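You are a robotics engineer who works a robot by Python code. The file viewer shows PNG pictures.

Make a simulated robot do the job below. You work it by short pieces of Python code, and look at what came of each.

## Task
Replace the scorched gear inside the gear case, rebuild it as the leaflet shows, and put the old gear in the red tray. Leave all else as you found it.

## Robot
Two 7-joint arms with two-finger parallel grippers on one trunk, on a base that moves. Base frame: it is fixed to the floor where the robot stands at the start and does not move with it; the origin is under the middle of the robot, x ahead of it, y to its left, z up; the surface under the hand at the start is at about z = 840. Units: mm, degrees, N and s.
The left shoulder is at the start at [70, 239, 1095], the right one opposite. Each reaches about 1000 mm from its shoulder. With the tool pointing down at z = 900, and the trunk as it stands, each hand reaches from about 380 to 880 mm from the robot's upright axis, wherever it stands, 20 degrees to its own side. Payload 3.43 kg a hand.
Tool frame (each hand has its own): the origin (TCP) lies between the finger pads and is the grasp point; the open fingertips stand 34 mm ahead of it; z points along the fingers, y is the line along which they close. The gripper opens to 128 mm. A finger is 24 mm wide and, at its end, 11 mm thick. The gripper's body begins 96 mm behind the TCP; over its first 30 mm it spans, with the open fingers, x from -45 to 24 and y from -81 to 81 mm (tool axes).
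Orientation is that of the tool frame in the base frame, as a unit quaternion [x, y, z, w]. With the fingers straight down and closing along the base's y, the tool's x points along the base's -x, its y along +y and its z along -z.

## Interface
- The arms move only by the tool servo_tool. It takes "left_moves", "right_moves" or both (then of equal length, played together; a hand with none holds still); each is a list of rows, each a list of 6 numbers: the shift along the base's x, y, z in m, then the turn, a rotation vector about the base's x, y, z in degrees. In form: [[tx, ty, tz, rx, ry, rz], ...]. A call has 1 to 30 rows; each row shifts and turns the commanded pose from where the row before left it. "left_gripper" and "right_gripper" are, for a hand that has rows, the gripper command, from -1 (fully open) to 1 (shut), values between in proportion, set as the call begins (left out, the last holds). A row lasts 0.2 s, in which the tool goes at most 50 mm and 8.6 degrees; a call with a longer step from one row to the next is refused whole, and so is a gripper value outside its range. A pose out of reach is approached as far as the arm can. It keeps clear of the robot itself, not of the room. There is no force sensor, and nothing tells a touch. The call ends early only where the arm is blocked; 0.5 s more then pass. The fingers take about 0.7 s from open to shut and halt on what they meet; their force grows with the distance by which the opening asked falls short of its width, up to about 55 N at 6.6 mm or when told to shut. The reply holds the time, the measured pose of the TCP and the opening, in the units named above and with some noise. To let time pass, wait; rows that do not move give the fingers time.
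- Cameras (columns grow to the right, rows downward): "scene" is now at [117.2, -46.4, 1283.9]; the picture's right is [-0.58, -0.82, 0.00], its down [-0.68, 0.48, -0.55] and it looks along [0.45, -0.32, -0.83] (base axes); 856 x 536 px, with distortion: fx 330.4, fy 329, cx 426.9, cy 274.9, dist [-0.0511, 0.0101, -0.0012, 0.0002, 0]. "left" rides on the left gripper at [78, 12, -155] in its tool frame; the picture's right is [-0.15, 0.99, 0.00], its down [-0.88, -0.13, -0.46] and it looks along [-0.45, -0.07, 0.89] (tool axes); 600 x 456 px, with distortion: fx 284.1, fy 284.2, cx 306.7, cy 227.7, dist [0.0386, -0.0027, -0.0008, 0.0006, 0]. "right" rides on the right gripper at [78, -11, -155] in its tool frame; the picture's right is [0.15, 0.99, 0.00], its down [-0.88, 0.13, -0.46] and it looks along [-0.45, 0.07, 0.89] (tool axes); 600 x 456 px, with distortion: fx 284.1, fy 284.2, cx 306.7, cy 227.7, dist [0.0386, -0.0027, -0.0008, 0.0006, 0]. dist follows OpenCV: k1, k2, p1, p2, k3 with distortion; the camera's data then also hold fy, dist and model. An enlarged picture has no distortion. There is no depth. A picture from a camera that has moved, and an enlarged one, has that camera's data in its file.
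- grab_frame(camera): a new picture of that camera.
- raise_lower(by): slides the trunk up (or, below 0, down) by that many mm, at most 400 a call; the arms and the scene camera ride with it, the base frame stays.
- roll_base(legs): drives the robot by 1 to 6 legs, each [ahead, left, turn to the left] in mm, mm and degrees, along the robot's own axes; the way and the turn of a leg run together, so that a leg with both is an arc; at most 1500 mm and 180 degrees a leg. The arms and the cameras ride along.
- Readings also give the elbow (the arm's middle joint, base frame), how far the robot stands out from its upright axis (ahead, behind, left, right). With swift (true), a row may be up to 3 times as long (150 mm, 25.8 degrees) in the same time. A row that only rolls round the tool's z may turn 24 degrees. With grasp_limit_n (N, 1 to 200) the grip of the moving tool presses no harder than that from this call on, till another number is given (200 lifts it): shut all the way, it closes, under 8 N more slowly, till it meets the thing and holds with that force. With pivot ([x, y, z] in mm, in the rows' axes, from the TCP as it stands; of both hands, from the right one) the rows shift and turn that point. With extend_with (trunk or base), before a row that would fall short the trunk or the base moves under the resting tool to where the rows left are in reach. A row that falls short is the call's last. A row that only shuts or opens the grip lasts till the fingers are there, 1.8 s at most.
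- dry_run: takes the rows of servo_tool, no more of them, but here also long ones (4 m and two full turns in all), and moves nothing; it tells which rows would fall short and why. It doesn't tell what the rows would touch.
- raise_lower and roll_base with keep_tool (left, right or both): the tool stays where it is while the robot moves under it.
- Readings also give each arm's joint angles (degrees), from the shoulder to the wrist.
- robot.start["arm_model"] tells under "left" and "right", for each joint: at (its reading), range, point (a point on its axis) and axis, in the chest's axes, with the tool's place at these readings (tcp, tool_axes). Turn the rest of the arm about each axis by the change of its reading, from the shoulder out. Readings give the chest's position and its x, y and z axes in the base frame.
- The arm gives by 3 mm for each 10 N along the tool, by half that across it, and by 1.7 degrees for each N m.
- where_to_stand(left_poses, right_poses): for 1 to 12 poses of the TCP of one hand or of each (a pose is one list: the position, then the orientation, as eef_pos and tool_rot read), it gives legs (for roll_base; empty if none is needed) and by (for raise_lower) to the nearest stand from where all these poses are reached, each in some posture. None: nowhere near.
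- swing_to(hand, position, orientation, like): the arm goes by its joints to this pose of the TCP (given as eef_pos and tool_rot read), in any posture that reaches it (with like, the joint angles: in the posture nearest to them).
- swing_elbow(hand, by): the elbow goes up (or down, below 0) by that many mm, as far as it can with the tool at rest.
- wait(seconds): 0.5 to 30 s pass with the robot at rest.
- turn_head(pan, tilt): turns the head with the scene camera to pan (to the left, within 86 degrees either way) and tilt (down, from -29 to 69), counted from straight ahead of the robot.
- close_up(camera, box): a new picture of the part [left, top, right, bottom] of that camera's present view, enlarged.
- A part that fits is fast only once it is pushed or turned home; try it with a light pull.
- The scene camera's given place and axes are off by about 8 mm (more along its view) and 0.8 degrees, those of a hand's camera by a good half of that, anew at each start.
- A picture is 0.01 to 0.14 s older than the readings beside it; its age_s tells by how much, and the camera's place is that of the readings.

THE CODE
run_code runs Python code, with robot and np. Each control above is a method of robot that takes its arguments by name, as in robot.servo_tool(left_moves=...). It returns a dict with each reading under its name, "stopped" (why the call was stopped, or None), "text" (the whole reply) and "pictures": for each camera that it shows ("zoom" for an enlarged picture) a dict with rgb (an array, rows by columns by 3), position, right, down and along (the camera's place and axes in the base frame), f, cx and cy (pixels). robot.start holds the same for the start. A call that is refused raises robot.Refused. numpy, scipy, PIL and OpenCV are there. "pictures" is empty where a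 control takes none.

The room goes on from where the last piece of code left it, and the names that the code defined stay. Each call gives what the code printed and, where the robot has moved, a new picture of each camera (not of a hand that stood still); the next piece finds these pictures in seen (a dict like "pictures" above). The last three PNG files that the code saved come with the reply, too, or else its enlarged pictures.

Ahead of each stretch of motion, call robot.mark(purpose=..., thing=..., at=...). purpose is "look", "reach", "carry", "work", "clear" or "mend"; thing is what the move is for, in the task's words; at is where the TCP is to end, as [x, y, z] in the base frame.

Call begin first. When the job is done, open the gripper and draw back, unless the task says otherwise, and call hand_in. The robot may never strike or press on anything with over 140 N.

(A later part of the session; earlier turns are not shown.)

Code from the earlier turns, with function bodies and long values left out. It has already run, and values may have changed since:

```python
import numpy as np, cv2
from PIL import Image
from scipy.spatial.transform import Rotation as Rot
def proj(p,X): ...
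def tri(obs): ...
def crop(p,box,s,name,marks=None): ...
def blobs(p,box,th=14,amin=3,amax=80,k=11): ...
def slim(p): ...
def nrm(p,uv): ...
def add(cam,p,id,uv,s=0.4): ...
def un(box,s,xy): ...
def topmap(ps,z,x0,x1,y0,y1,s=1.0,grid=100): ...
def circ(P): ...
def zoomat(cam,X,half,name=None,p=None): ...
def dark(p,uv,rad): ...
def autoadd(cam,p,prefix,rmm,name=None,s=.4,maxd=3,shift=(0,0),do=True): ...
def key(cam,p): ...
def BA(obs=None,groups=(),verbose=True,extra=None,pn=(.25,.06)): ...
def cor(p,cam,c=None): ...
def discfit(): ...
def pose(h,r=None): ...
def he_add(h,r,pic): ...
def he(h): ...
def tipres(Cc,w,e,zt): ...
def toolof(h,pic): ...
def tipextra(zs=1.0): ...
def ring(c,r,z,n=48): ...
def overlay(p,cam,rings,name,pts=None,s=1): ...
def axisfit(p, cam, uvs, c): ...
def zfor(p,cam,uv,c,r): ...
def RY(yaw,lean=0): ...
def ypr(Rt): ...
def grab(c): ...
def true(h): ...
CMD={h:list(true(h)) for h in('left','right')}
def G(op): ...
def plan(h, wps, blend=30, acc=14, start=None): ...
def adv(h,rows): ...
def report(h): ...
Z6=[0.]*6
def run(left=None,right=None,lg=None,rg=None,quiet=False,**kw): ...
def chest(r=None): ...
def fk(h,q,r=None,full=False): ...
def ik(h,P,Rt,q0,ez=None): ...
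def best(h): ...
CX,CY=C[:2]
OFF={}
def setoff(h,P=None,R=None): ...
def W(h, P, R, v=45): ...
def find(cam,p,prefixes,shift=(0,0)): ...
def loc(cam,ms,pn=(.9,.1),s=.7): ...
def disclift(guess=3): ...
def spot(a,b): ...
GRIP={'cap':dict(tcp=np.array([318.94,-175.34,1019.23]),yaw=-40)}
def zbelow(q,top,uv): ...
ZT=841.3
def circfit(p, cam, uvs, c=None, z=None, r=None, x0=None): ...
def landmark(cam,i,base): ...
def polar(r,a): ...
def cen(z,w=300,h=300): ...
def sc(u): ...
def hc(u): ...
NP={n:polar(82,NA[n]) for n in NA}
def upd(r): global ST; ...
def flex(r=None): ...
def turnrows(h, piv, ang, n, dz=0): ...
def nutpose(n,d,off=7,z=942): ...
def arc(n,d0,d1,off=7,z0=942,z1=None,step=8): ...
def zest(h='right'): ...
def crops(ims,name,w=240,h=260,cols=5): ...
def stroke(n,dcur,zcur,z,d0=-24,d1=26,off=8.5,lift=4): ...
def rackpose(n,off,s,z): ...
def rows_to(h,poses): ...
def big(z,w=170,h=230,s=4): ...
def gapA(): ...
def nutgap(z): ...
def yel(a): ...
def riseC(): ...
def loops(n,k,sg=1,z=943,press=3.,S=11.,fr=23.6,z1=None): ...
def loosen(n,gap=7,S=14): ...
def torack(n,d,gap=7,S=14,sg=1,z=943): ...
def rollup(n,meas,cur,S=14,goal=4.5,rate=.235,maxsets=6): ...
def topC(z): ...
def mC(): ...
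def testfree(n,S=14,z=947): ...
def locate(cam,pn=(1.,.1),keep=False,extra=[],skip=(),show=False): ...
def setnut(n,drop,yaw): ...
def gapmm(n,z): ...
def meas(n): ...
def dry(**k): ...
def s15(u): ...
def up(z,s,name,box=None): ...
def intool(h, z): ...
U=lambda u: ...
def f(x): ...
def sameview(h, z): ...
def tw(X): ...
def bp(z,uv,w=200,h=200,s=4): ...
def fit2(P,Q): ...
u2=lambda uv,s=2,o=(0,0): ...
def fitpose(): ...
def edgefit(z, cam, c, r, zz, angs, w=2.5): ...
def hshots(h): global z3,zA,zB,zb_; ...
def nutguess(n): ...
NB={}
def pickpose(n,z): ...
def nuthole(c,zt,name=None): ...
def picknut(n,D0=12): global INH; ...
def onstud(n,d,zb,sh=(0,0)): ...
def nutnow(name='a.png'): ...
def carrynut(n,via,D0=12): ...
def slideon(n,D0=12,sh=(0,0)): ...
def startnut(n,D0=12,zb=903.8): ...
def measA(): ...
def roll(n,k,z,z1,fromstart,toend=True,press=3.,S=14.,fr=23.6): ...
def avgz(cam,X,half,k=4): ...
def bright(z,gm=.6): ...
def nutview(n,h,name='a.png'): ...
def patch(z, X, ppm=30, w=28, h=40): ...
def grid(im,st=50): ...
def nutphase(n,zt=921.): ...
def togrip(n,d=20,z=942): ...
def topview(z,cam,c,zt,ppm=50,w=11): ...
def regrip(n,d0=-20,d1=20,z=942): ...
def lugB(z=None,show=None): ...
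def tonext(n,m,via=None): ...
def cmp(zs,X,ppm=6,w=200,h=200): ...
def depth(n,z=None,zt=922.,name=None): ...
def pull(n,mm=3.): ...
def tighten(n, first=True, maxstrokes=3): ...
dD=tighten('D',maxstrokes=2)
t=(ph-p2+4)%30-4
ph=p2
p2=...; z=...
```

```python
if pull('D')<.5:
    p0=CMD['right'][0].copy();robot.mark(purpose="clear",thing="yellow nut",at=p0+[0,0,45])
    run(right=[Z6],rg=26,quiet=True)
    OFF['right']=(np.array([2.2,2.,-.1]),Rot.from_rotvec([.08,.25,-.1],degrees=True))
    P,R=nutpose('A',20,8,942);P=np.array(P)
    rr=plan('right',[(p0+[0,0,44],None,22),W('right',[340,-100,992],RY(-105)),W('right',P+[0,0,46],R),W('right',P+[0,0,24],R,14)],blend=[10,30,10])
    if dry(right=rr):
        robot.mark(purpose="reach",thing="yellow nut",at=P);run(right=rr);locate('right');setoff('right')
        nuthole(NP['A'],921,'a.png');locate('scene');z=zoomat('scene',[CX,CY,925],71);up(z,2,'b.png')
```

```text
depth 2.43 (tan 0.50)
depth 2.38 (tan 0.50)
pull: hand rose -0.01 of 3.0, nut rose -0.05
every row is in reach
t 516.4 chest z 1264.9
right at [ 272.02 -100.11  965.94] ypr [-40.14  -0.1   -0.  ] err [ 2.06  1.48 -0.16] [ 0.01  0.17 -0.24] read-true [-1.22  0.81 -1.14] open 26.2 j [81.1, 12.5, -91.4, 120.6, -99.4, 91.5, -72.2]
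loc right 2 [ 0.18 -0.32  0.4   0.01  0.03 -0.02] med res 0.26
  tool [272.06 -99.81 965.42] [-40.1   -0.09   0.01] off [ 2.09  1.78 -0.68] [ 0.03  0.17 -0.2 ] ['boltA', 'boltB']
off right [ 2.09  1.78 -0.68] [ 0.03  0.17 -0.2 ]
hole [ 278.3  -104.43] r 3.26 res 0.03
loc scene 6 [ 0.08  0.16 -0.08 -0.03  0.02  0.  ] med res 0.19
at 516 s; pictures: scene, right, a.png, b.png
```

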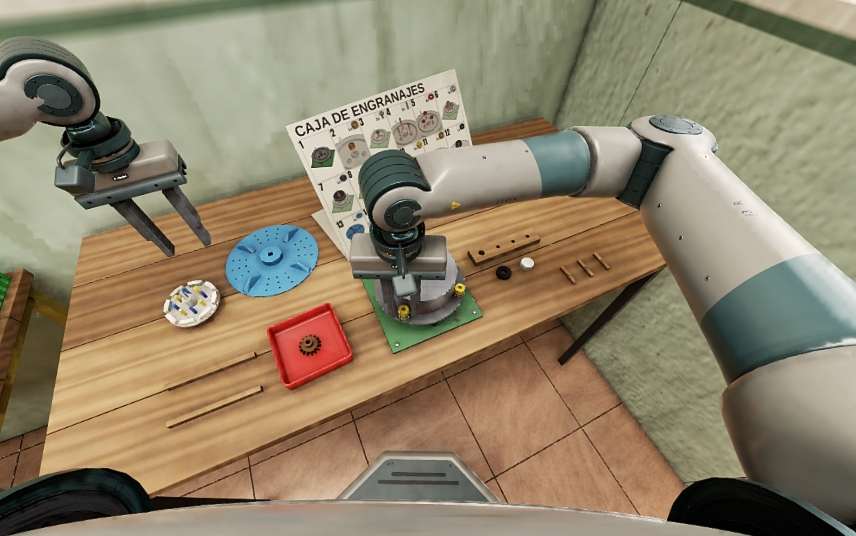

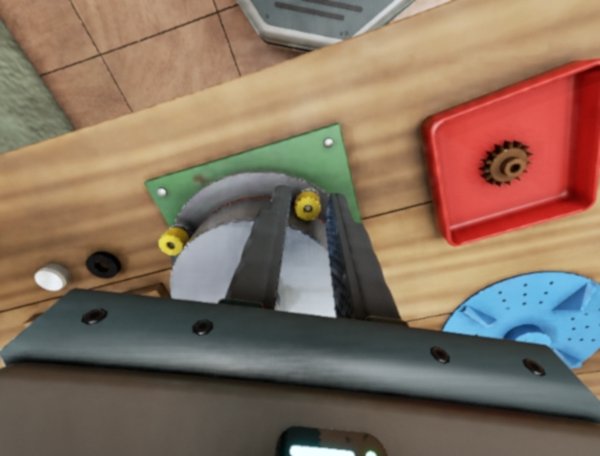

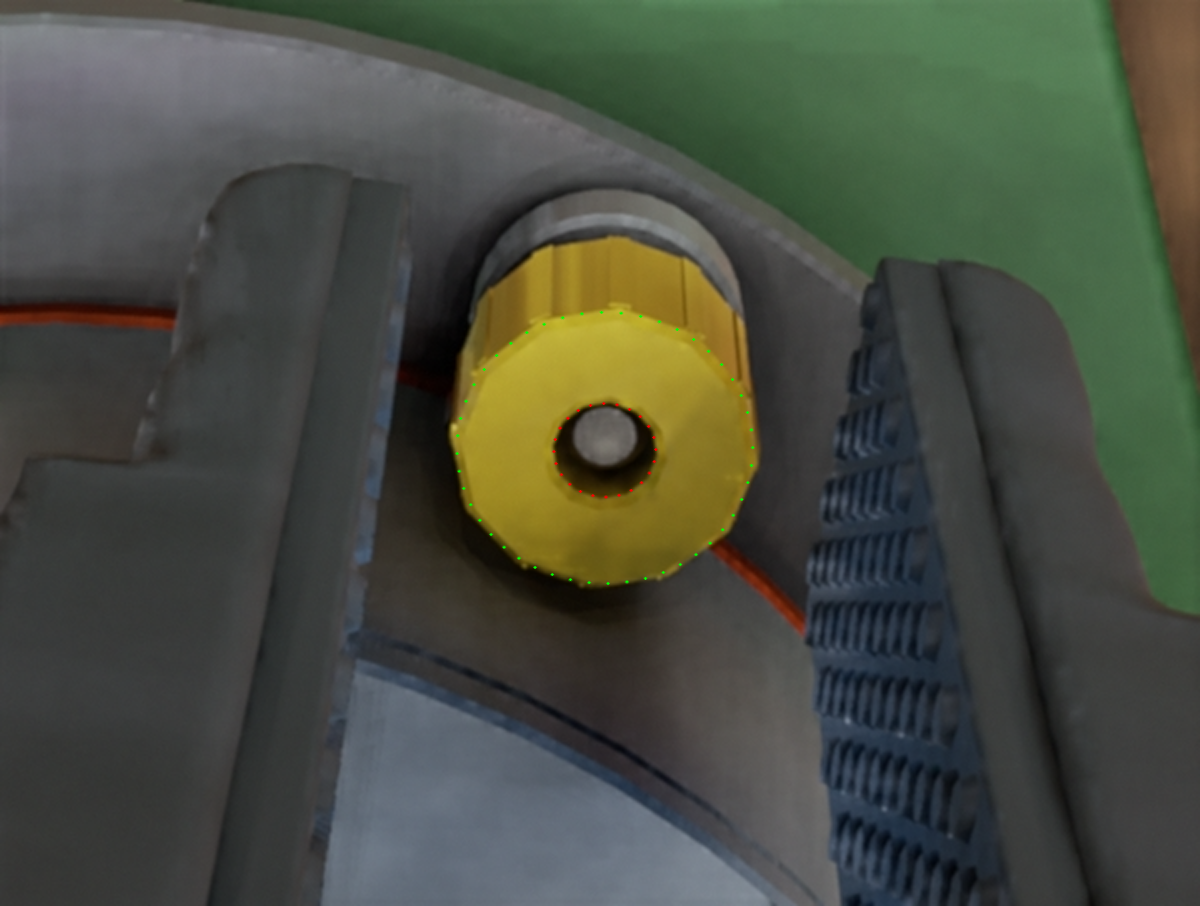

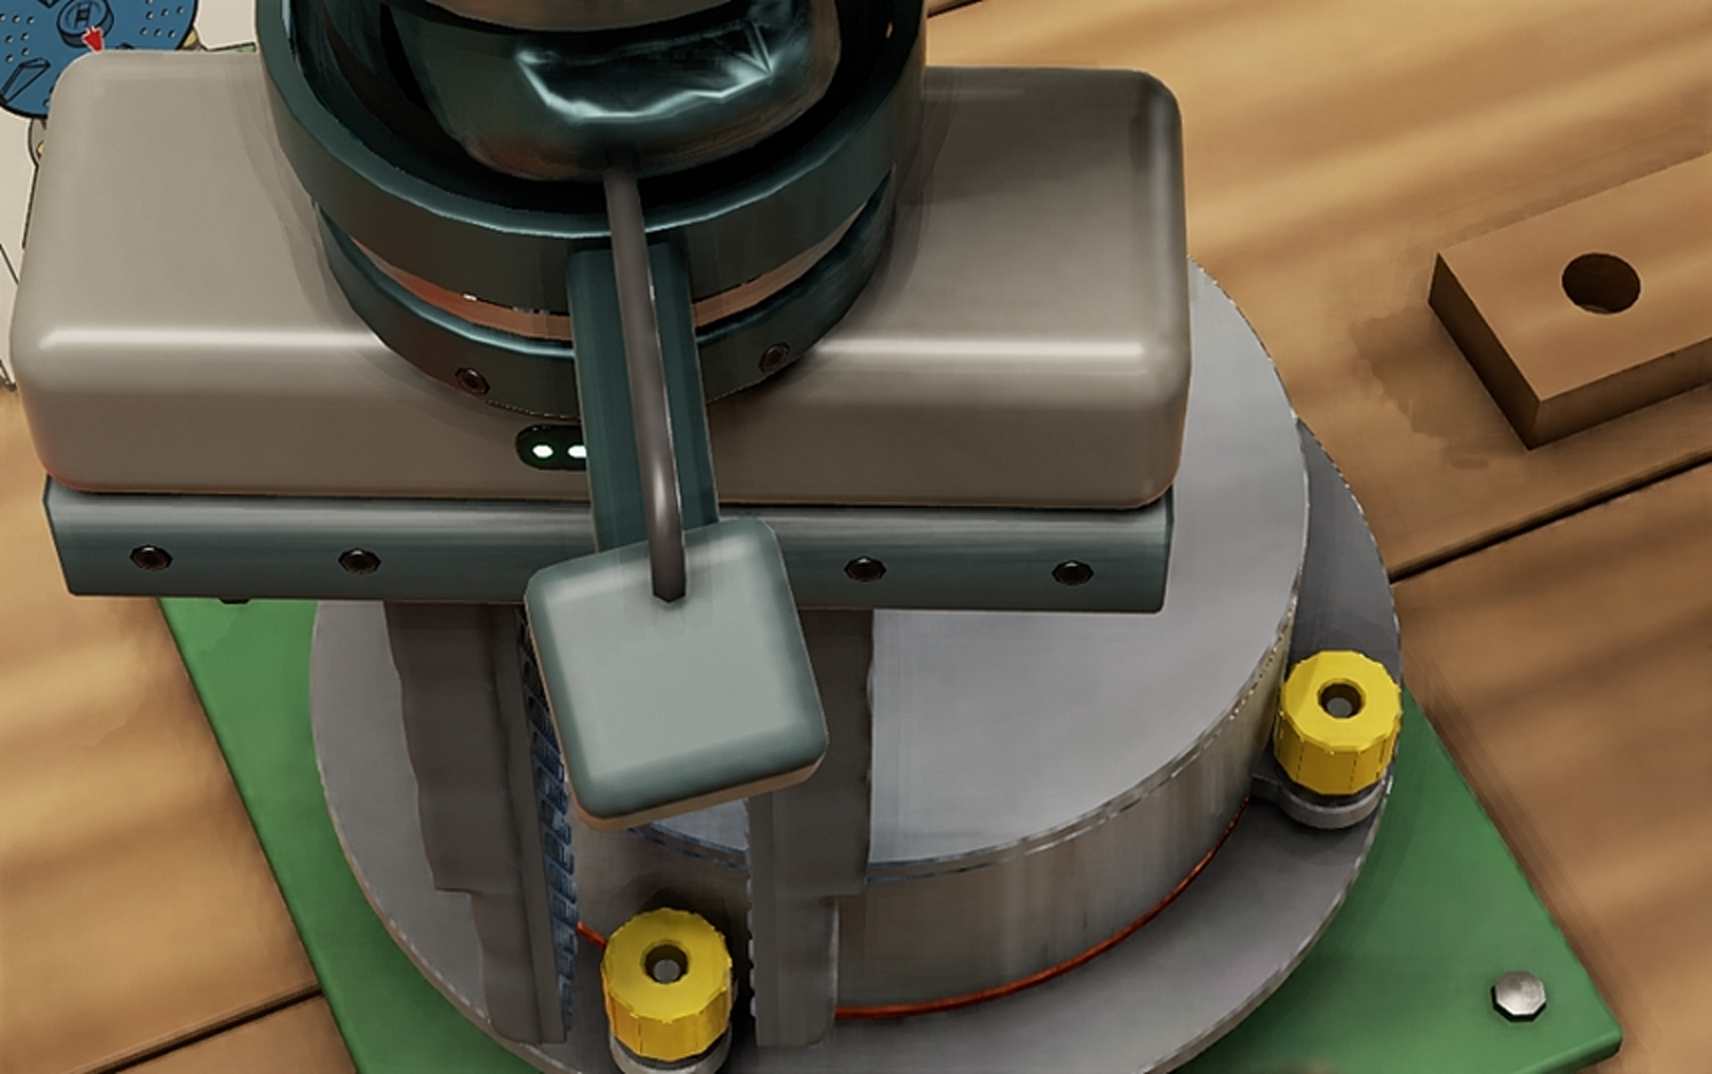

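```python
_np=nutphase
def nutphase(n,zt=921.):
    import io,contextlib
    with contextlib.redirect_stdout(io.StringIO()): locate('right')
    return _np(n,zt)
run(right=plan('right',[W('right',*nutpose('A',20,8,942),9)]),quiet=True)
dA=tighten('A',maxstrokes=3);print(dA)
```

```text
nut phase 24.5 amp 0.15 | hand yaw -40.00 cmd -39.80 | rel 4.5 | open 17.2 c [-0.02  0.1 ]
depth 2.35 (tan 0.50)
  nut phase 6.5 amp 0.14 | hand yaw -59.77 cmd -59.80 | rel 6.3 | open 16.8 c [-0.14  0.33]
depth 2.31 (tan 0.51)
  turned 18.0 of 20
  nut phase 21.0 amp 0.12 | hand yaw -79.22 cmd -79.80 | rel 10.2 | open 16.8 c [-0.04  0.14]
depth 2.30 (tan 0.50)
  turned 15.5 of 20
  nut phase 19.9 amp 0.11 | hand yaw -39.84 cmd -39.80 | rel 29.7 | open 17.3 c [-0.16  0.41]
depth 2.29 (tan 0.50)
  nut phase 1.9 amp 0.11 | hand yaw -58.78 cmd -59.80 | rel 0.7 | open 17.8 c [-0.06  0.13]
depth 2.28 (tan 0.50)
  turned 17.9 of 20
  nut phase 1.1 amp 0.12 | hand yaw -79.77 cmd -79.80 | rel 20.9 | open 18.1 c [-0.03  0.06]
depth 2.32 (tan 0.50)
  turned 0.8 of 20
-20
at 525 s; pictures: scene, right, b.png
```

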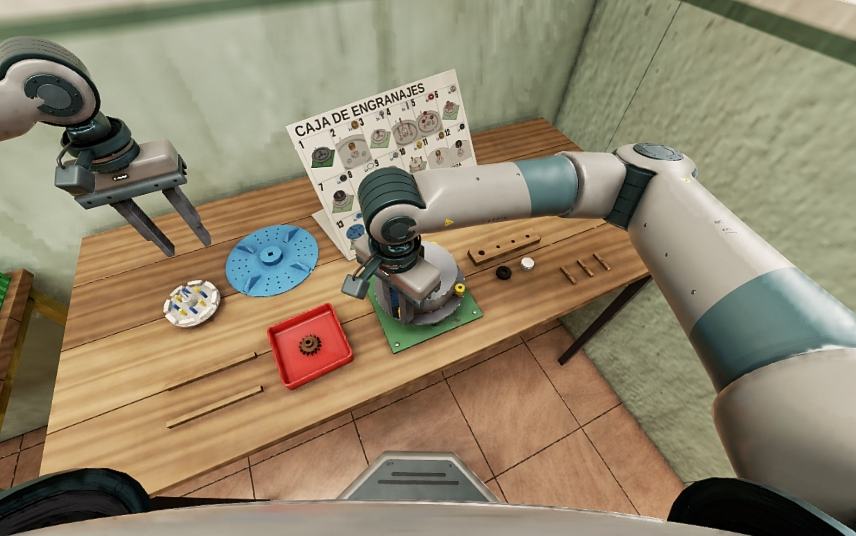

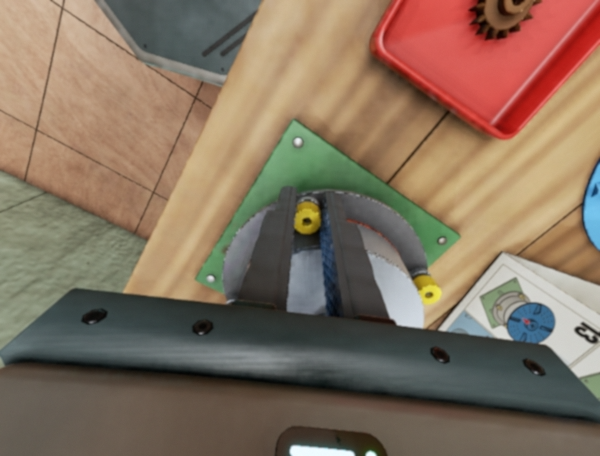

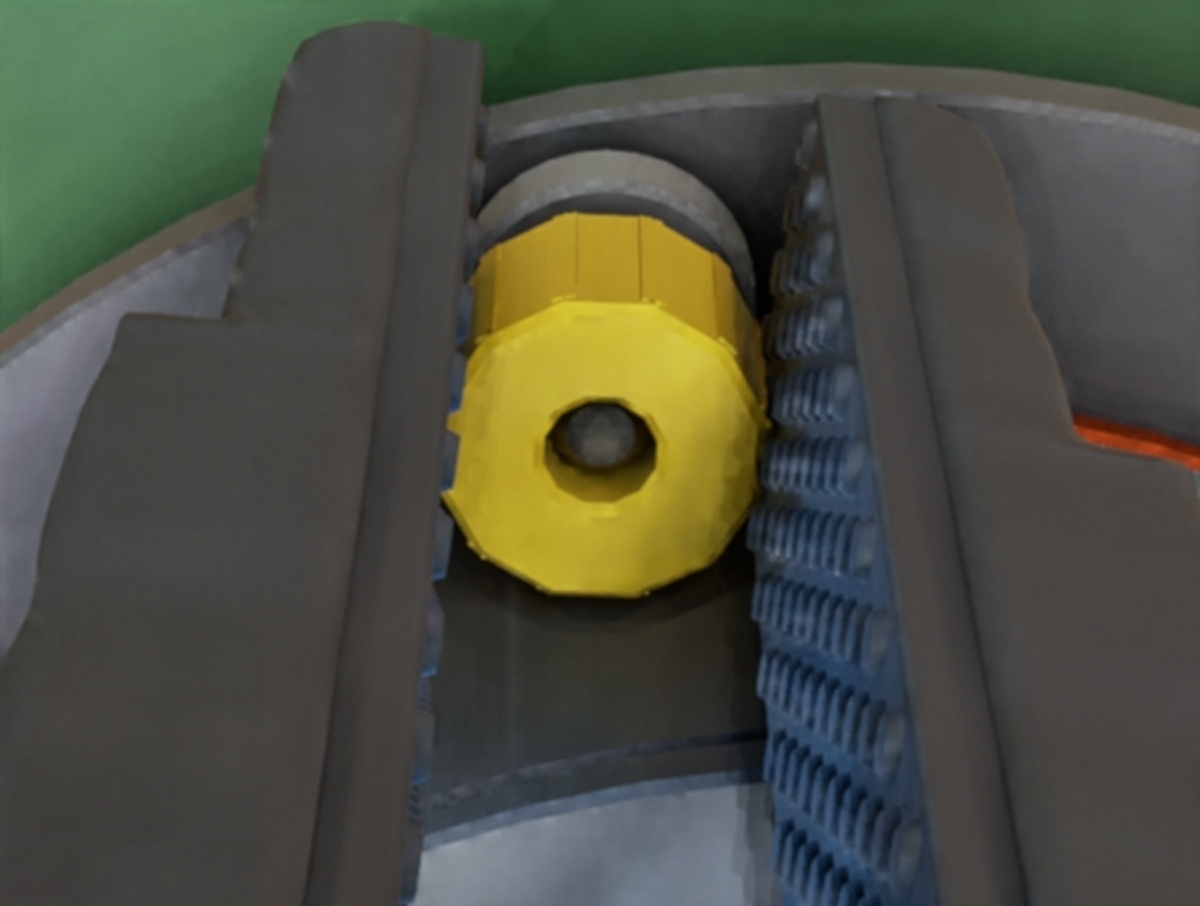

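```python
if pull('A')<.5:
    p0=CMD['right'][0].copy();robot.mark(purpose="clear",thing="yellow nut",at=p0+[0,0,50])
    run(right=[Z6],rg=27,quiet=True)
    run(right=plan('right',[(p0+[0,0,30],None,16)]),quiet=True) if False else None
    OFF['right']=(np.array([1.,1.2,-.2]),Rot.from_rotvec([.05,.1,0],degrees=True));S_=np.array([*NB['seal'],0]);R=RY(-40)
    rr=plan('right',[(p0+[0,0,22],None,16),(p0+[-5,0,56],None,30),W('right',S_+[0,25,990],R),W('right',S_+[0,0,902],R,22)],blend=[3,18,40])
    ll=plan('left',[W('left',[612.5,27,975],RY(-15.05),35),W('left',[612.5,25.5,908],RY(-15.05),18)],blend=35)
    if dry(right=rr,left=ll):
        robot.mark(purpose="reach",thing="black seal ring",at=S_+[0,0,877])
        run(right=rr[:5],left=ll[:5],lg=64,quiet=True);run(right=rr[5:],left=ll[5:],rg=46)
        locate('right');setoff('right');z1=zoomat('right',S_+[0,0,850],50);overlay(z1,'right',[ring(S_,16.8,850.3),ring(S_,7.3,850.3)],'a.png',s=2)
        locate('scene');ZN=zoomat('scene',[CX,CY,925],71);up(ZN,2,'b.png')
```

```text
depth 2.32 (tan 0.50)
depth 2.39 (tan 0.50)
pull: hand rose 0.15 of 3.0, nut rose 0.07
every row is in reach
t 531.4 chest z 1259.9
left at [611.31  24.36 907.03] ypr [-15.22   0.    -0.16] err [-1.49  2.46 -0.17] [-0.11  0.14 -0.17] read-true [0.59 0.94 0.17] open 64.0 j [87.2, 53.3, -103.8, 99.8, -94.8, 74.2, -107.4]
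right at [ 244.42 -360.58  903.01] ypr [-40.07   0.06  -0.06] err [0.69 0.93 0.81] [ 0.04  0.19 -0.07] read-true [-0.22 -0.02 -2.31] open 46.3 j [74.9, 39.1, -88.1, 107.3, -103.7, 86.1, -111.8]
loc right 3 [ 0.18 -0.78  0.96  0.03 -0.01 -0.02] med res 0.1
  tool [ 244.21 -360.27  901.75] [-40.05   0.09  -0.09] off [ 0.48  1.24 -0.45] [ 0.04  0.23 -0.05] ['boltB', 'boltC', 'hole1']
off right [ 0.48  1.24 -0.45] [ 0.04  0.23 -0.05]
loc scene 5 [ 0.05  0.17 -0.07 -0.03  0.01 -0.  ] med res 0.22
at 531 s; pictures: scene, right, left, a.png, b.png
```

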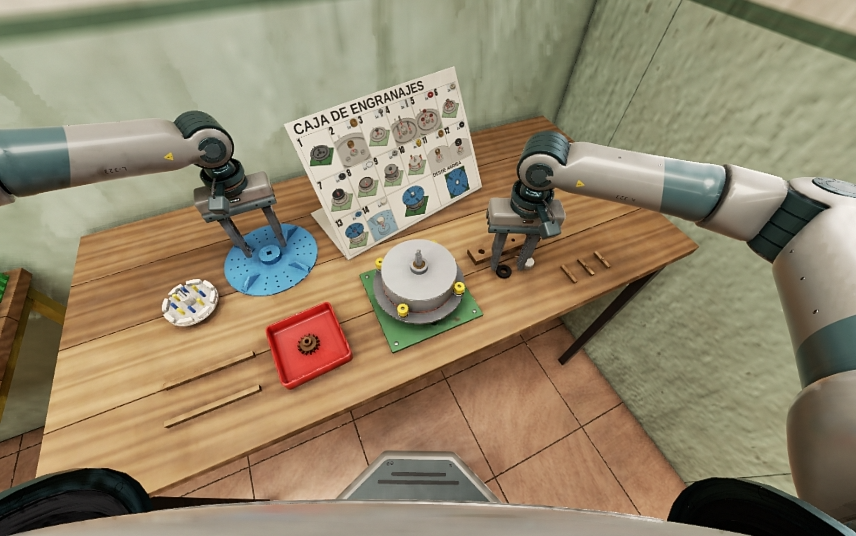

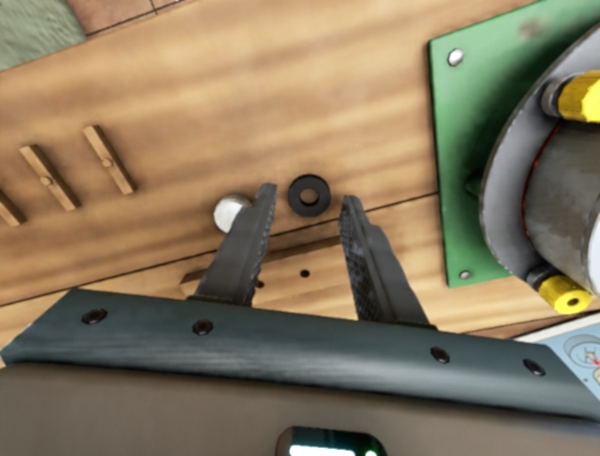

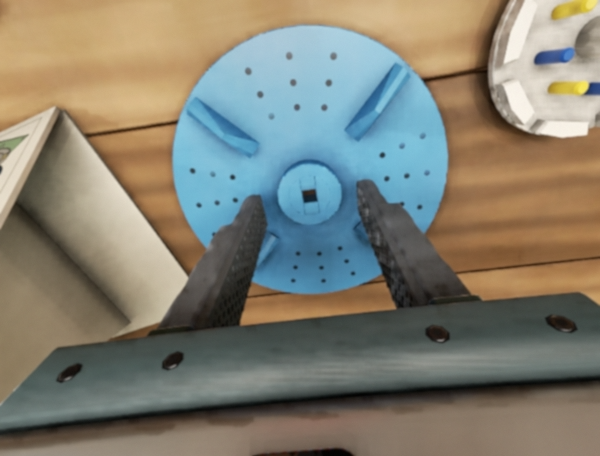

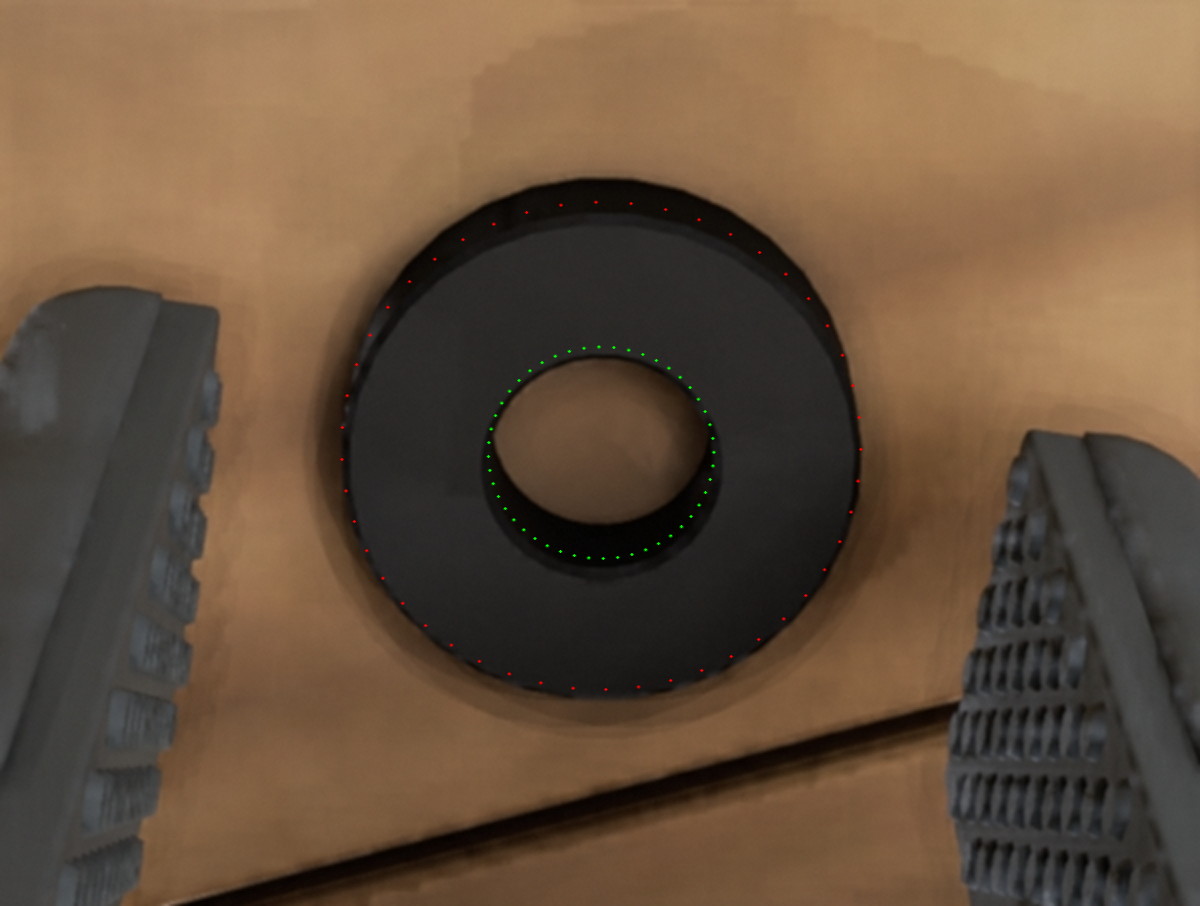

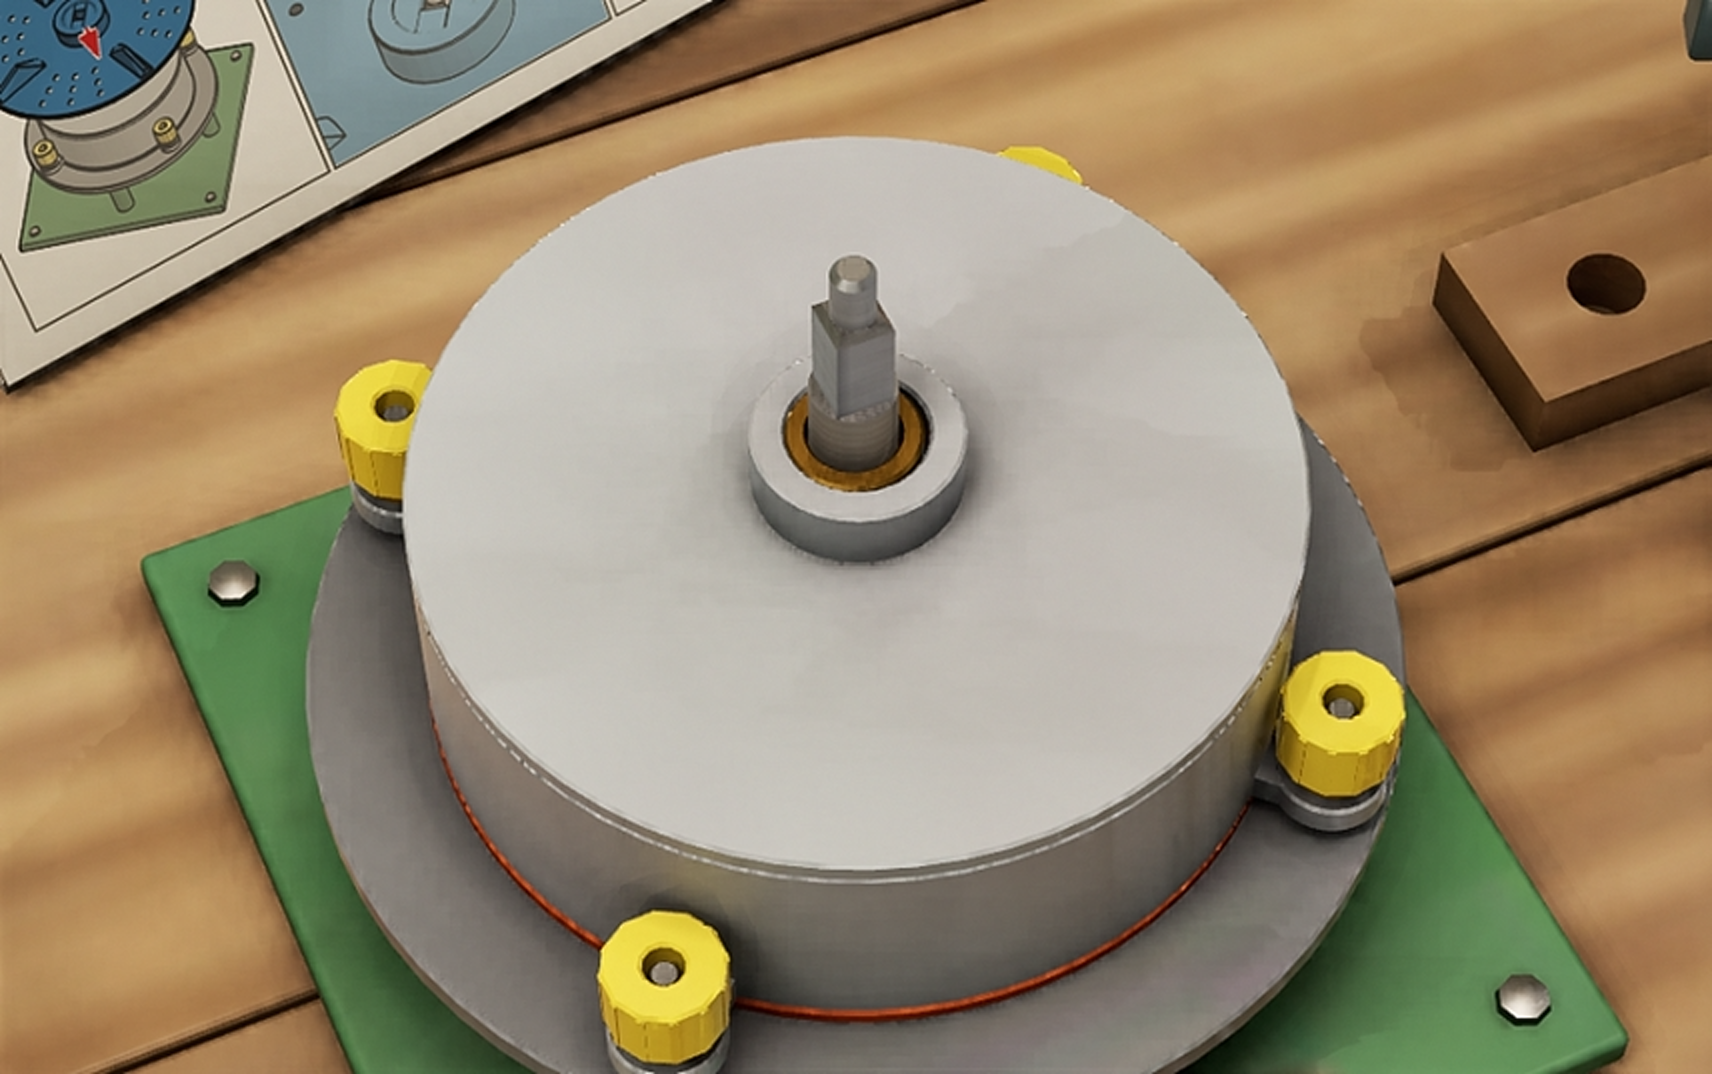

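```python
cs=circfit(z1,'right',[u2(p) for p in[(602,213),(343,450),(861,450),(602,698),(420,275),(788,280),(420,628),(785,628)]],z=850.3)[0]
robot.mark(purpose="reach",thing="black seal ring",at=[*cs,877])
run(right=plan('right',[W('right',[*cs,877.2],RY(-40),9)]),quiet=True)
run(right=[Z6],rg=0);pt,Rt=locate('right')
z1=zoomat('right',[*cs,850],50);Image.fromarray(np.hstack([bright(z1)['rgb'],bright(GRIP['seal']['img'])['rgb']])).resize((1800,680),Image.BICUBIC).save('a.png')
```

```text
c [ 245.27 -360.54] z 850.30 r 16.86 res 0.22
t 533.1 chest z 1259.9
right at [ 245.71 -361.99  876.87] ypr [-40.09   0.11   0.05] err [ 0.91 -0.21 -0.79] [ 0.15  0.28 -0.15] read-true [-1.61  0.59 -1.37] open 32.4 j [72.9, 38.6, -89.0, 105.5, -105.6, 84.2, -112.7]
loc right 3 [ 0.21 -0.43  0.24  0.03 -0.02 -0.07] med res 0.51
  tool [ 245.49 -361.69  876.43] [-40.04   0.12  -0.  ] off [ 0.69  0.1  -1.23] [ 0.12  0.32 -0.1 ] ['boltB', 'boltC', 'hole1']
at 533 s; pictures: scene, right, a.png
```

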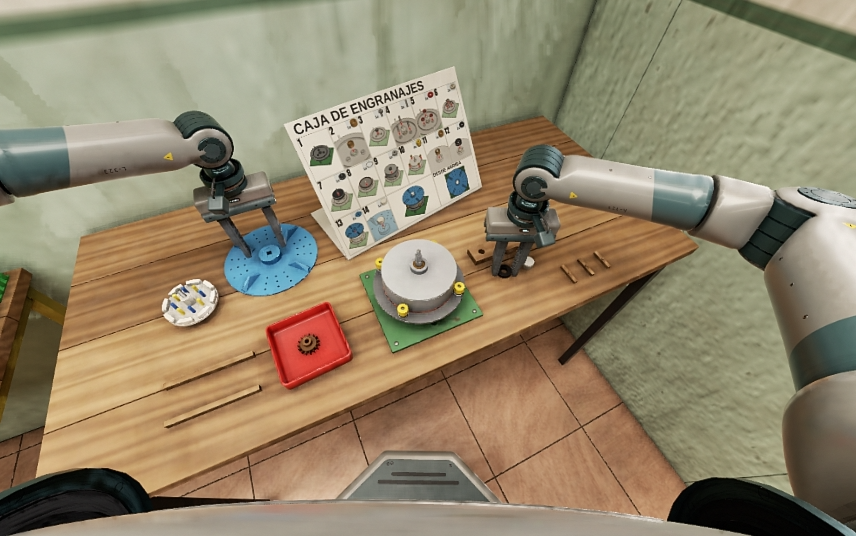

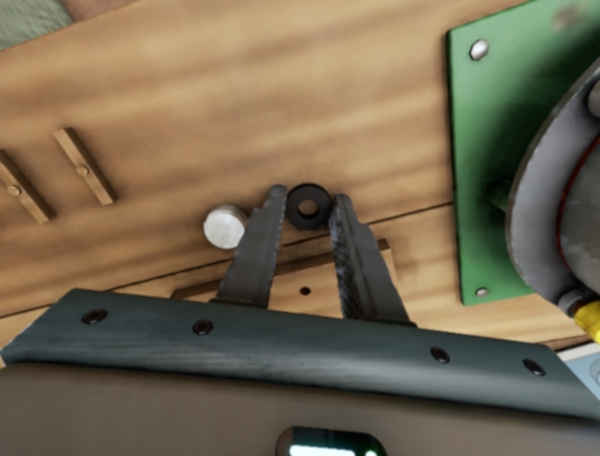

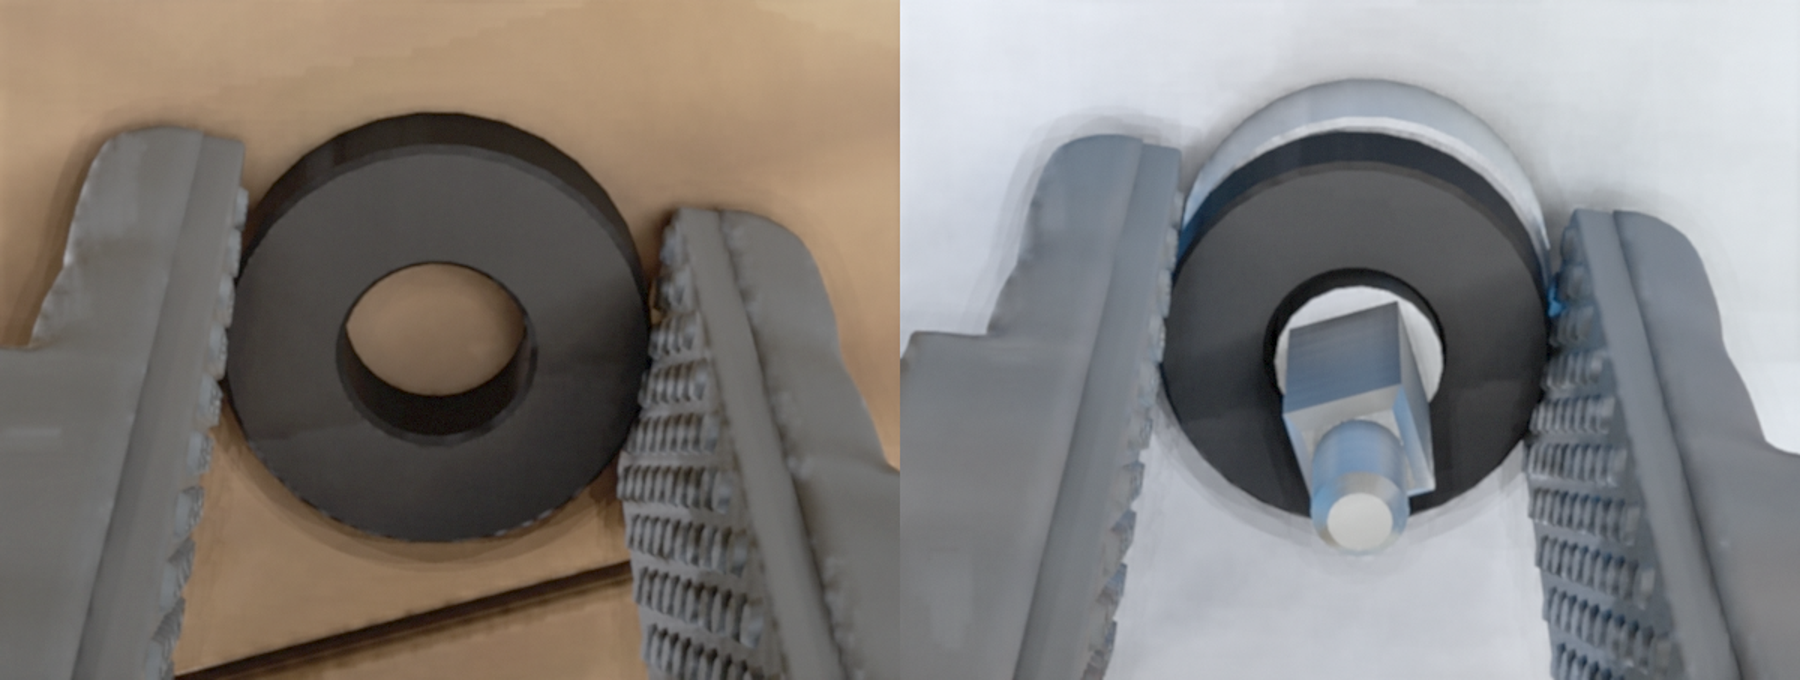

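```python
SH=8.7
c1=circfit(z1,'right',[u2(p,1.5) for p in[(437,146),(437,542),(228,345),(649,345),(290,205),(587,205),(290,487),(585,487)]],z=ZT+SH)[0]
c2=circfit(z1,'right',[u2(p,1.5) for p in[(437,258),(437,445),(335,355),(539,352)]],z=ZT+SH)[0]
INS=Rt.inv().apply([*(c1+c2)/2,ZT+SH]-pt);print(INS)
SX=np.array([319.5,-175.3])
def sealpose(zb,c=None): R=RY(-40);return np.array([*(SX if c is None else c),zb])-R.apply(INS+[0,0,SH]),R
p0=CMD['right'][0].copy();OFF['right']=(np.array([1.6,1.4,-.1]),Rot.from_rotvec([.05,.15,-.05],degrees=True));P,R=sealpose(987)
rr=plan('right',[(p0+[0,0,6],None,6),(p0+[5,15,150],None,35),W('right',P+[0,0,34],R,35),W('right',P,R,12)],blend=[2,45,14],acc=11)
if dry(right=rr):
    robot.mark(purpose="carry",thing="black seal ring",at=sealpose(953)[0]);run(right=rr)
    pt,Rt=locate('right');X=pt+Rt.apply(INS);print('seal top at',X)
    z1=zoomat('right',X,50);overlay(bright(z1),'right',[ring(X,16.8,X[2]),ring(X,8.1,X[2]),ring(SX,2.4,993.3,16)],'a.png',s=2)
    locate('scene');z3=zoomat('scene',[CX,CY,985],35);up(bright(z3,.8),3,'b.png',[228,118,628,418])
```

```text
c [ 245.66 -361.92] z 850.00 r 16.54 res 0.25
c [ 245.67 -362.03] z 850.00 r 7.92 res 0.01
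[-0.38 -0.11 26.42]
every row is in reach
t 536.7 chest z 1260.1
right at [ 319.24 -175.21 1022.21] ypr [-40.02   0.1    0.2 ] err [ 1.56  1.16 -0.01] [ 0.26  0.1  -0.07] read-true [-0.44 -0.49 -1.01] open 32.4 j [85.1, 16.9, -84.3, 110.7, -93.0, 95.4, -86.9]
loc right 7 [ 0.19  0.16 -0.09 -0.03 -0.02  0.04] med res 0.1
  tool [ 319.47 -175.19 1022.4 ] [-40.06   0.07   0.2 ] off [1.79 1.18 0.18] [ 0.25  0.07 -0.11] ['boltA', 'boltB', 'boltD', 'hole0', 'hole1', 'hole2', 'hole3']
seal top at [ 319.72 -175.43  995.98]
loc scene 7 [ 0.07  0.17 -0.08 -0.03  0.02  0.  ] med res 0.24
at 537 s; pictures: scene, right, a.png, b.png
```

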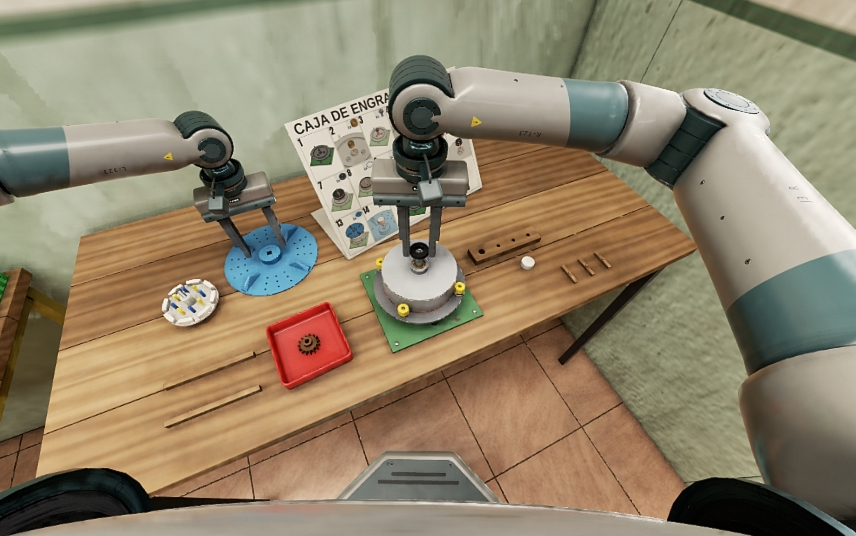

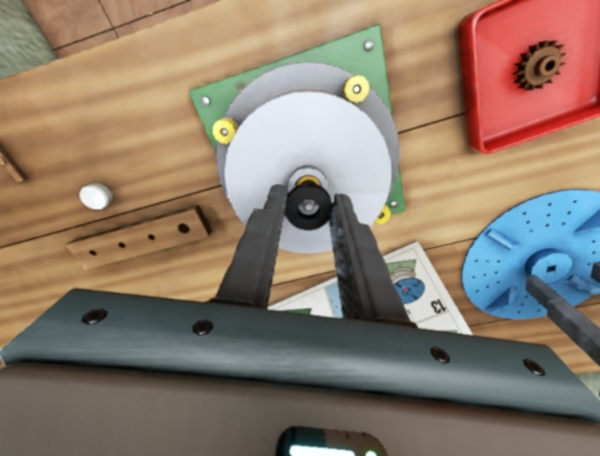

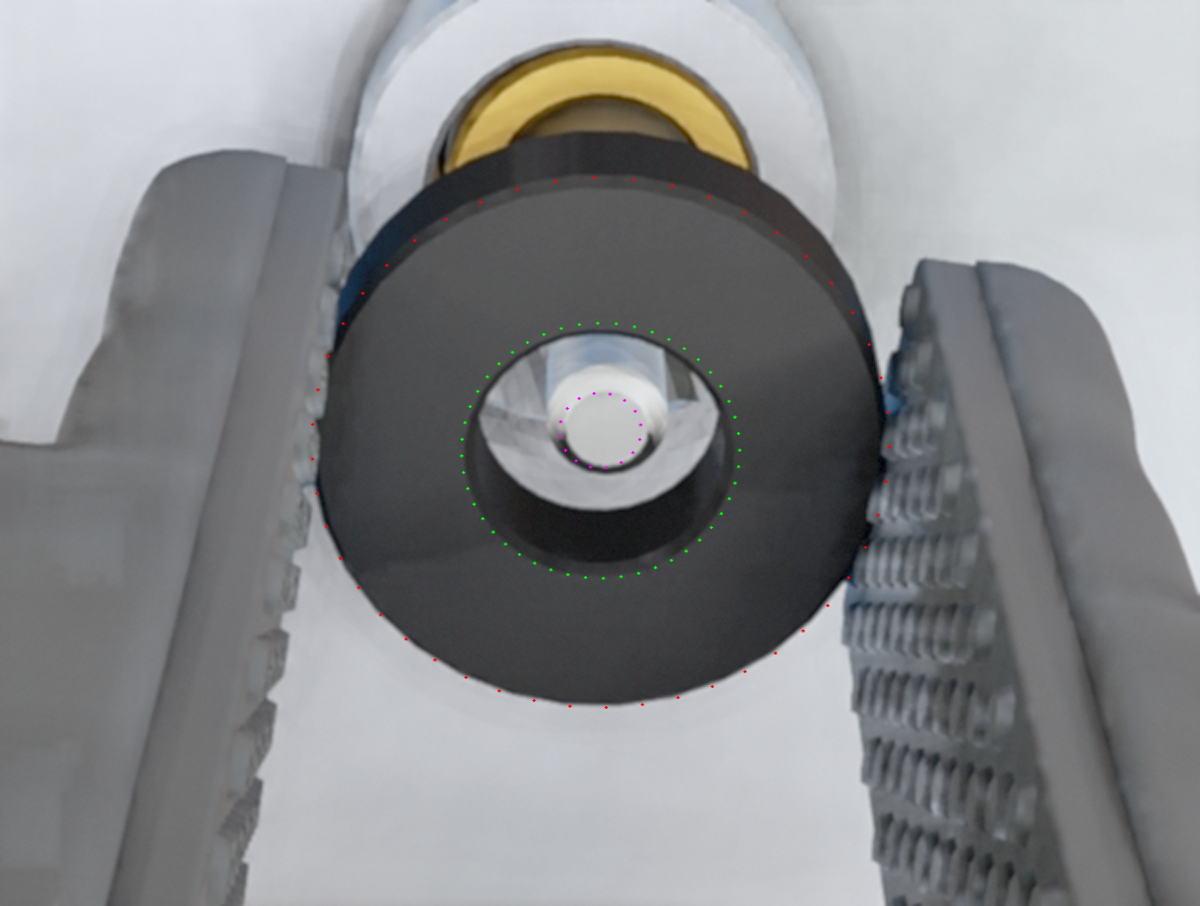

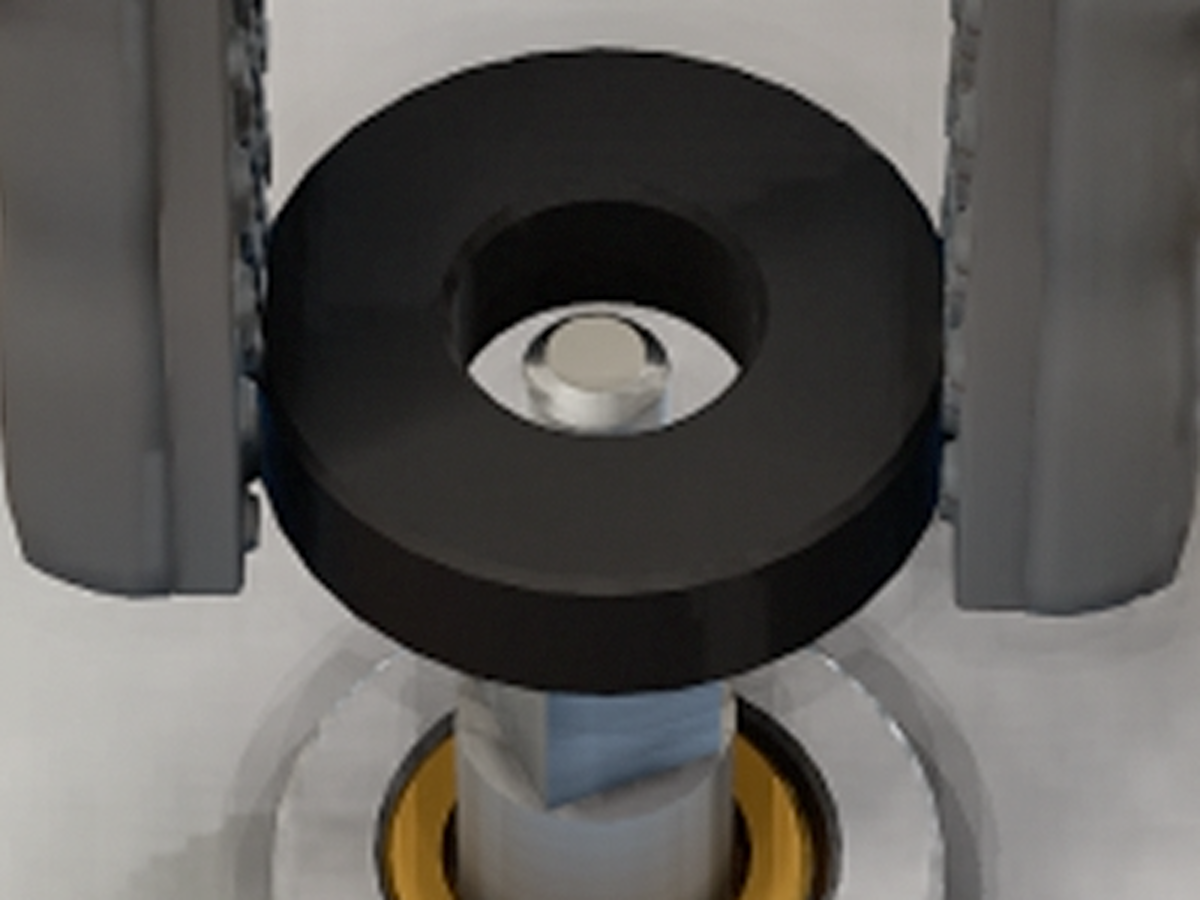

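```python
setoff('right');SX=np.array([319.65,-175.15])
run(right=plan('right',[W('right',*sealpose(984),2.5),W('right',*sealpose(969),6),W('right',*sealpose(961.5),3)],blend=.5,acc=8))
pt,Rt=locate('right');X=pt+Rt.apply(INS);print('seal top at',X,'bottom',X[2]-SH)
z1=zoomat('right',X,50);overlay(bright(z1),'right',[ring(X,16.8,X[2]),ring(X,8.1,X[2]),ring(SX,2.4,993.3,16)],'a.png',s=2)
z3=zoomat('scene',[CX,CY,965],35);up(bright(z3,.8),3,'b.png',[228,118,628,418])
```

```text
off right [1.79 1.18 0.18] [ 0.25  0.07 -0.11]
t 538.3 chest z 1262.8
right at [ 318.92 -175.24 1000.23] ypr [-40.14  -0.33  -0.16] err [1.28 0.77 3.78] [-0.09 -0.08 -0.25] read-true [-0.32  0.04 -0.73] open 32.4 j [83.8, 16.8, -86.6, 110.6, -95.5, 93.7, -86.8]
loc right 7 [ 0.54 -0.07 -0.45 -0.04 -0.01 -0.05] med res 0.2
  tool [ 319.04 -174.72 1000.64] [-40.1   -0.37  -0.19] off [1.39 1.28 4.19] [-0.14 -0.09 -0.21] ['boltA', 'boltB', 'boltD', 'hole0', 'hole1', 'hole2', 'hole3']
seal top at [ 319.33 -175.23  974.22] bottom 965.5187875996141
at 538 s; pictures: scene, right, a.png, b.png
```

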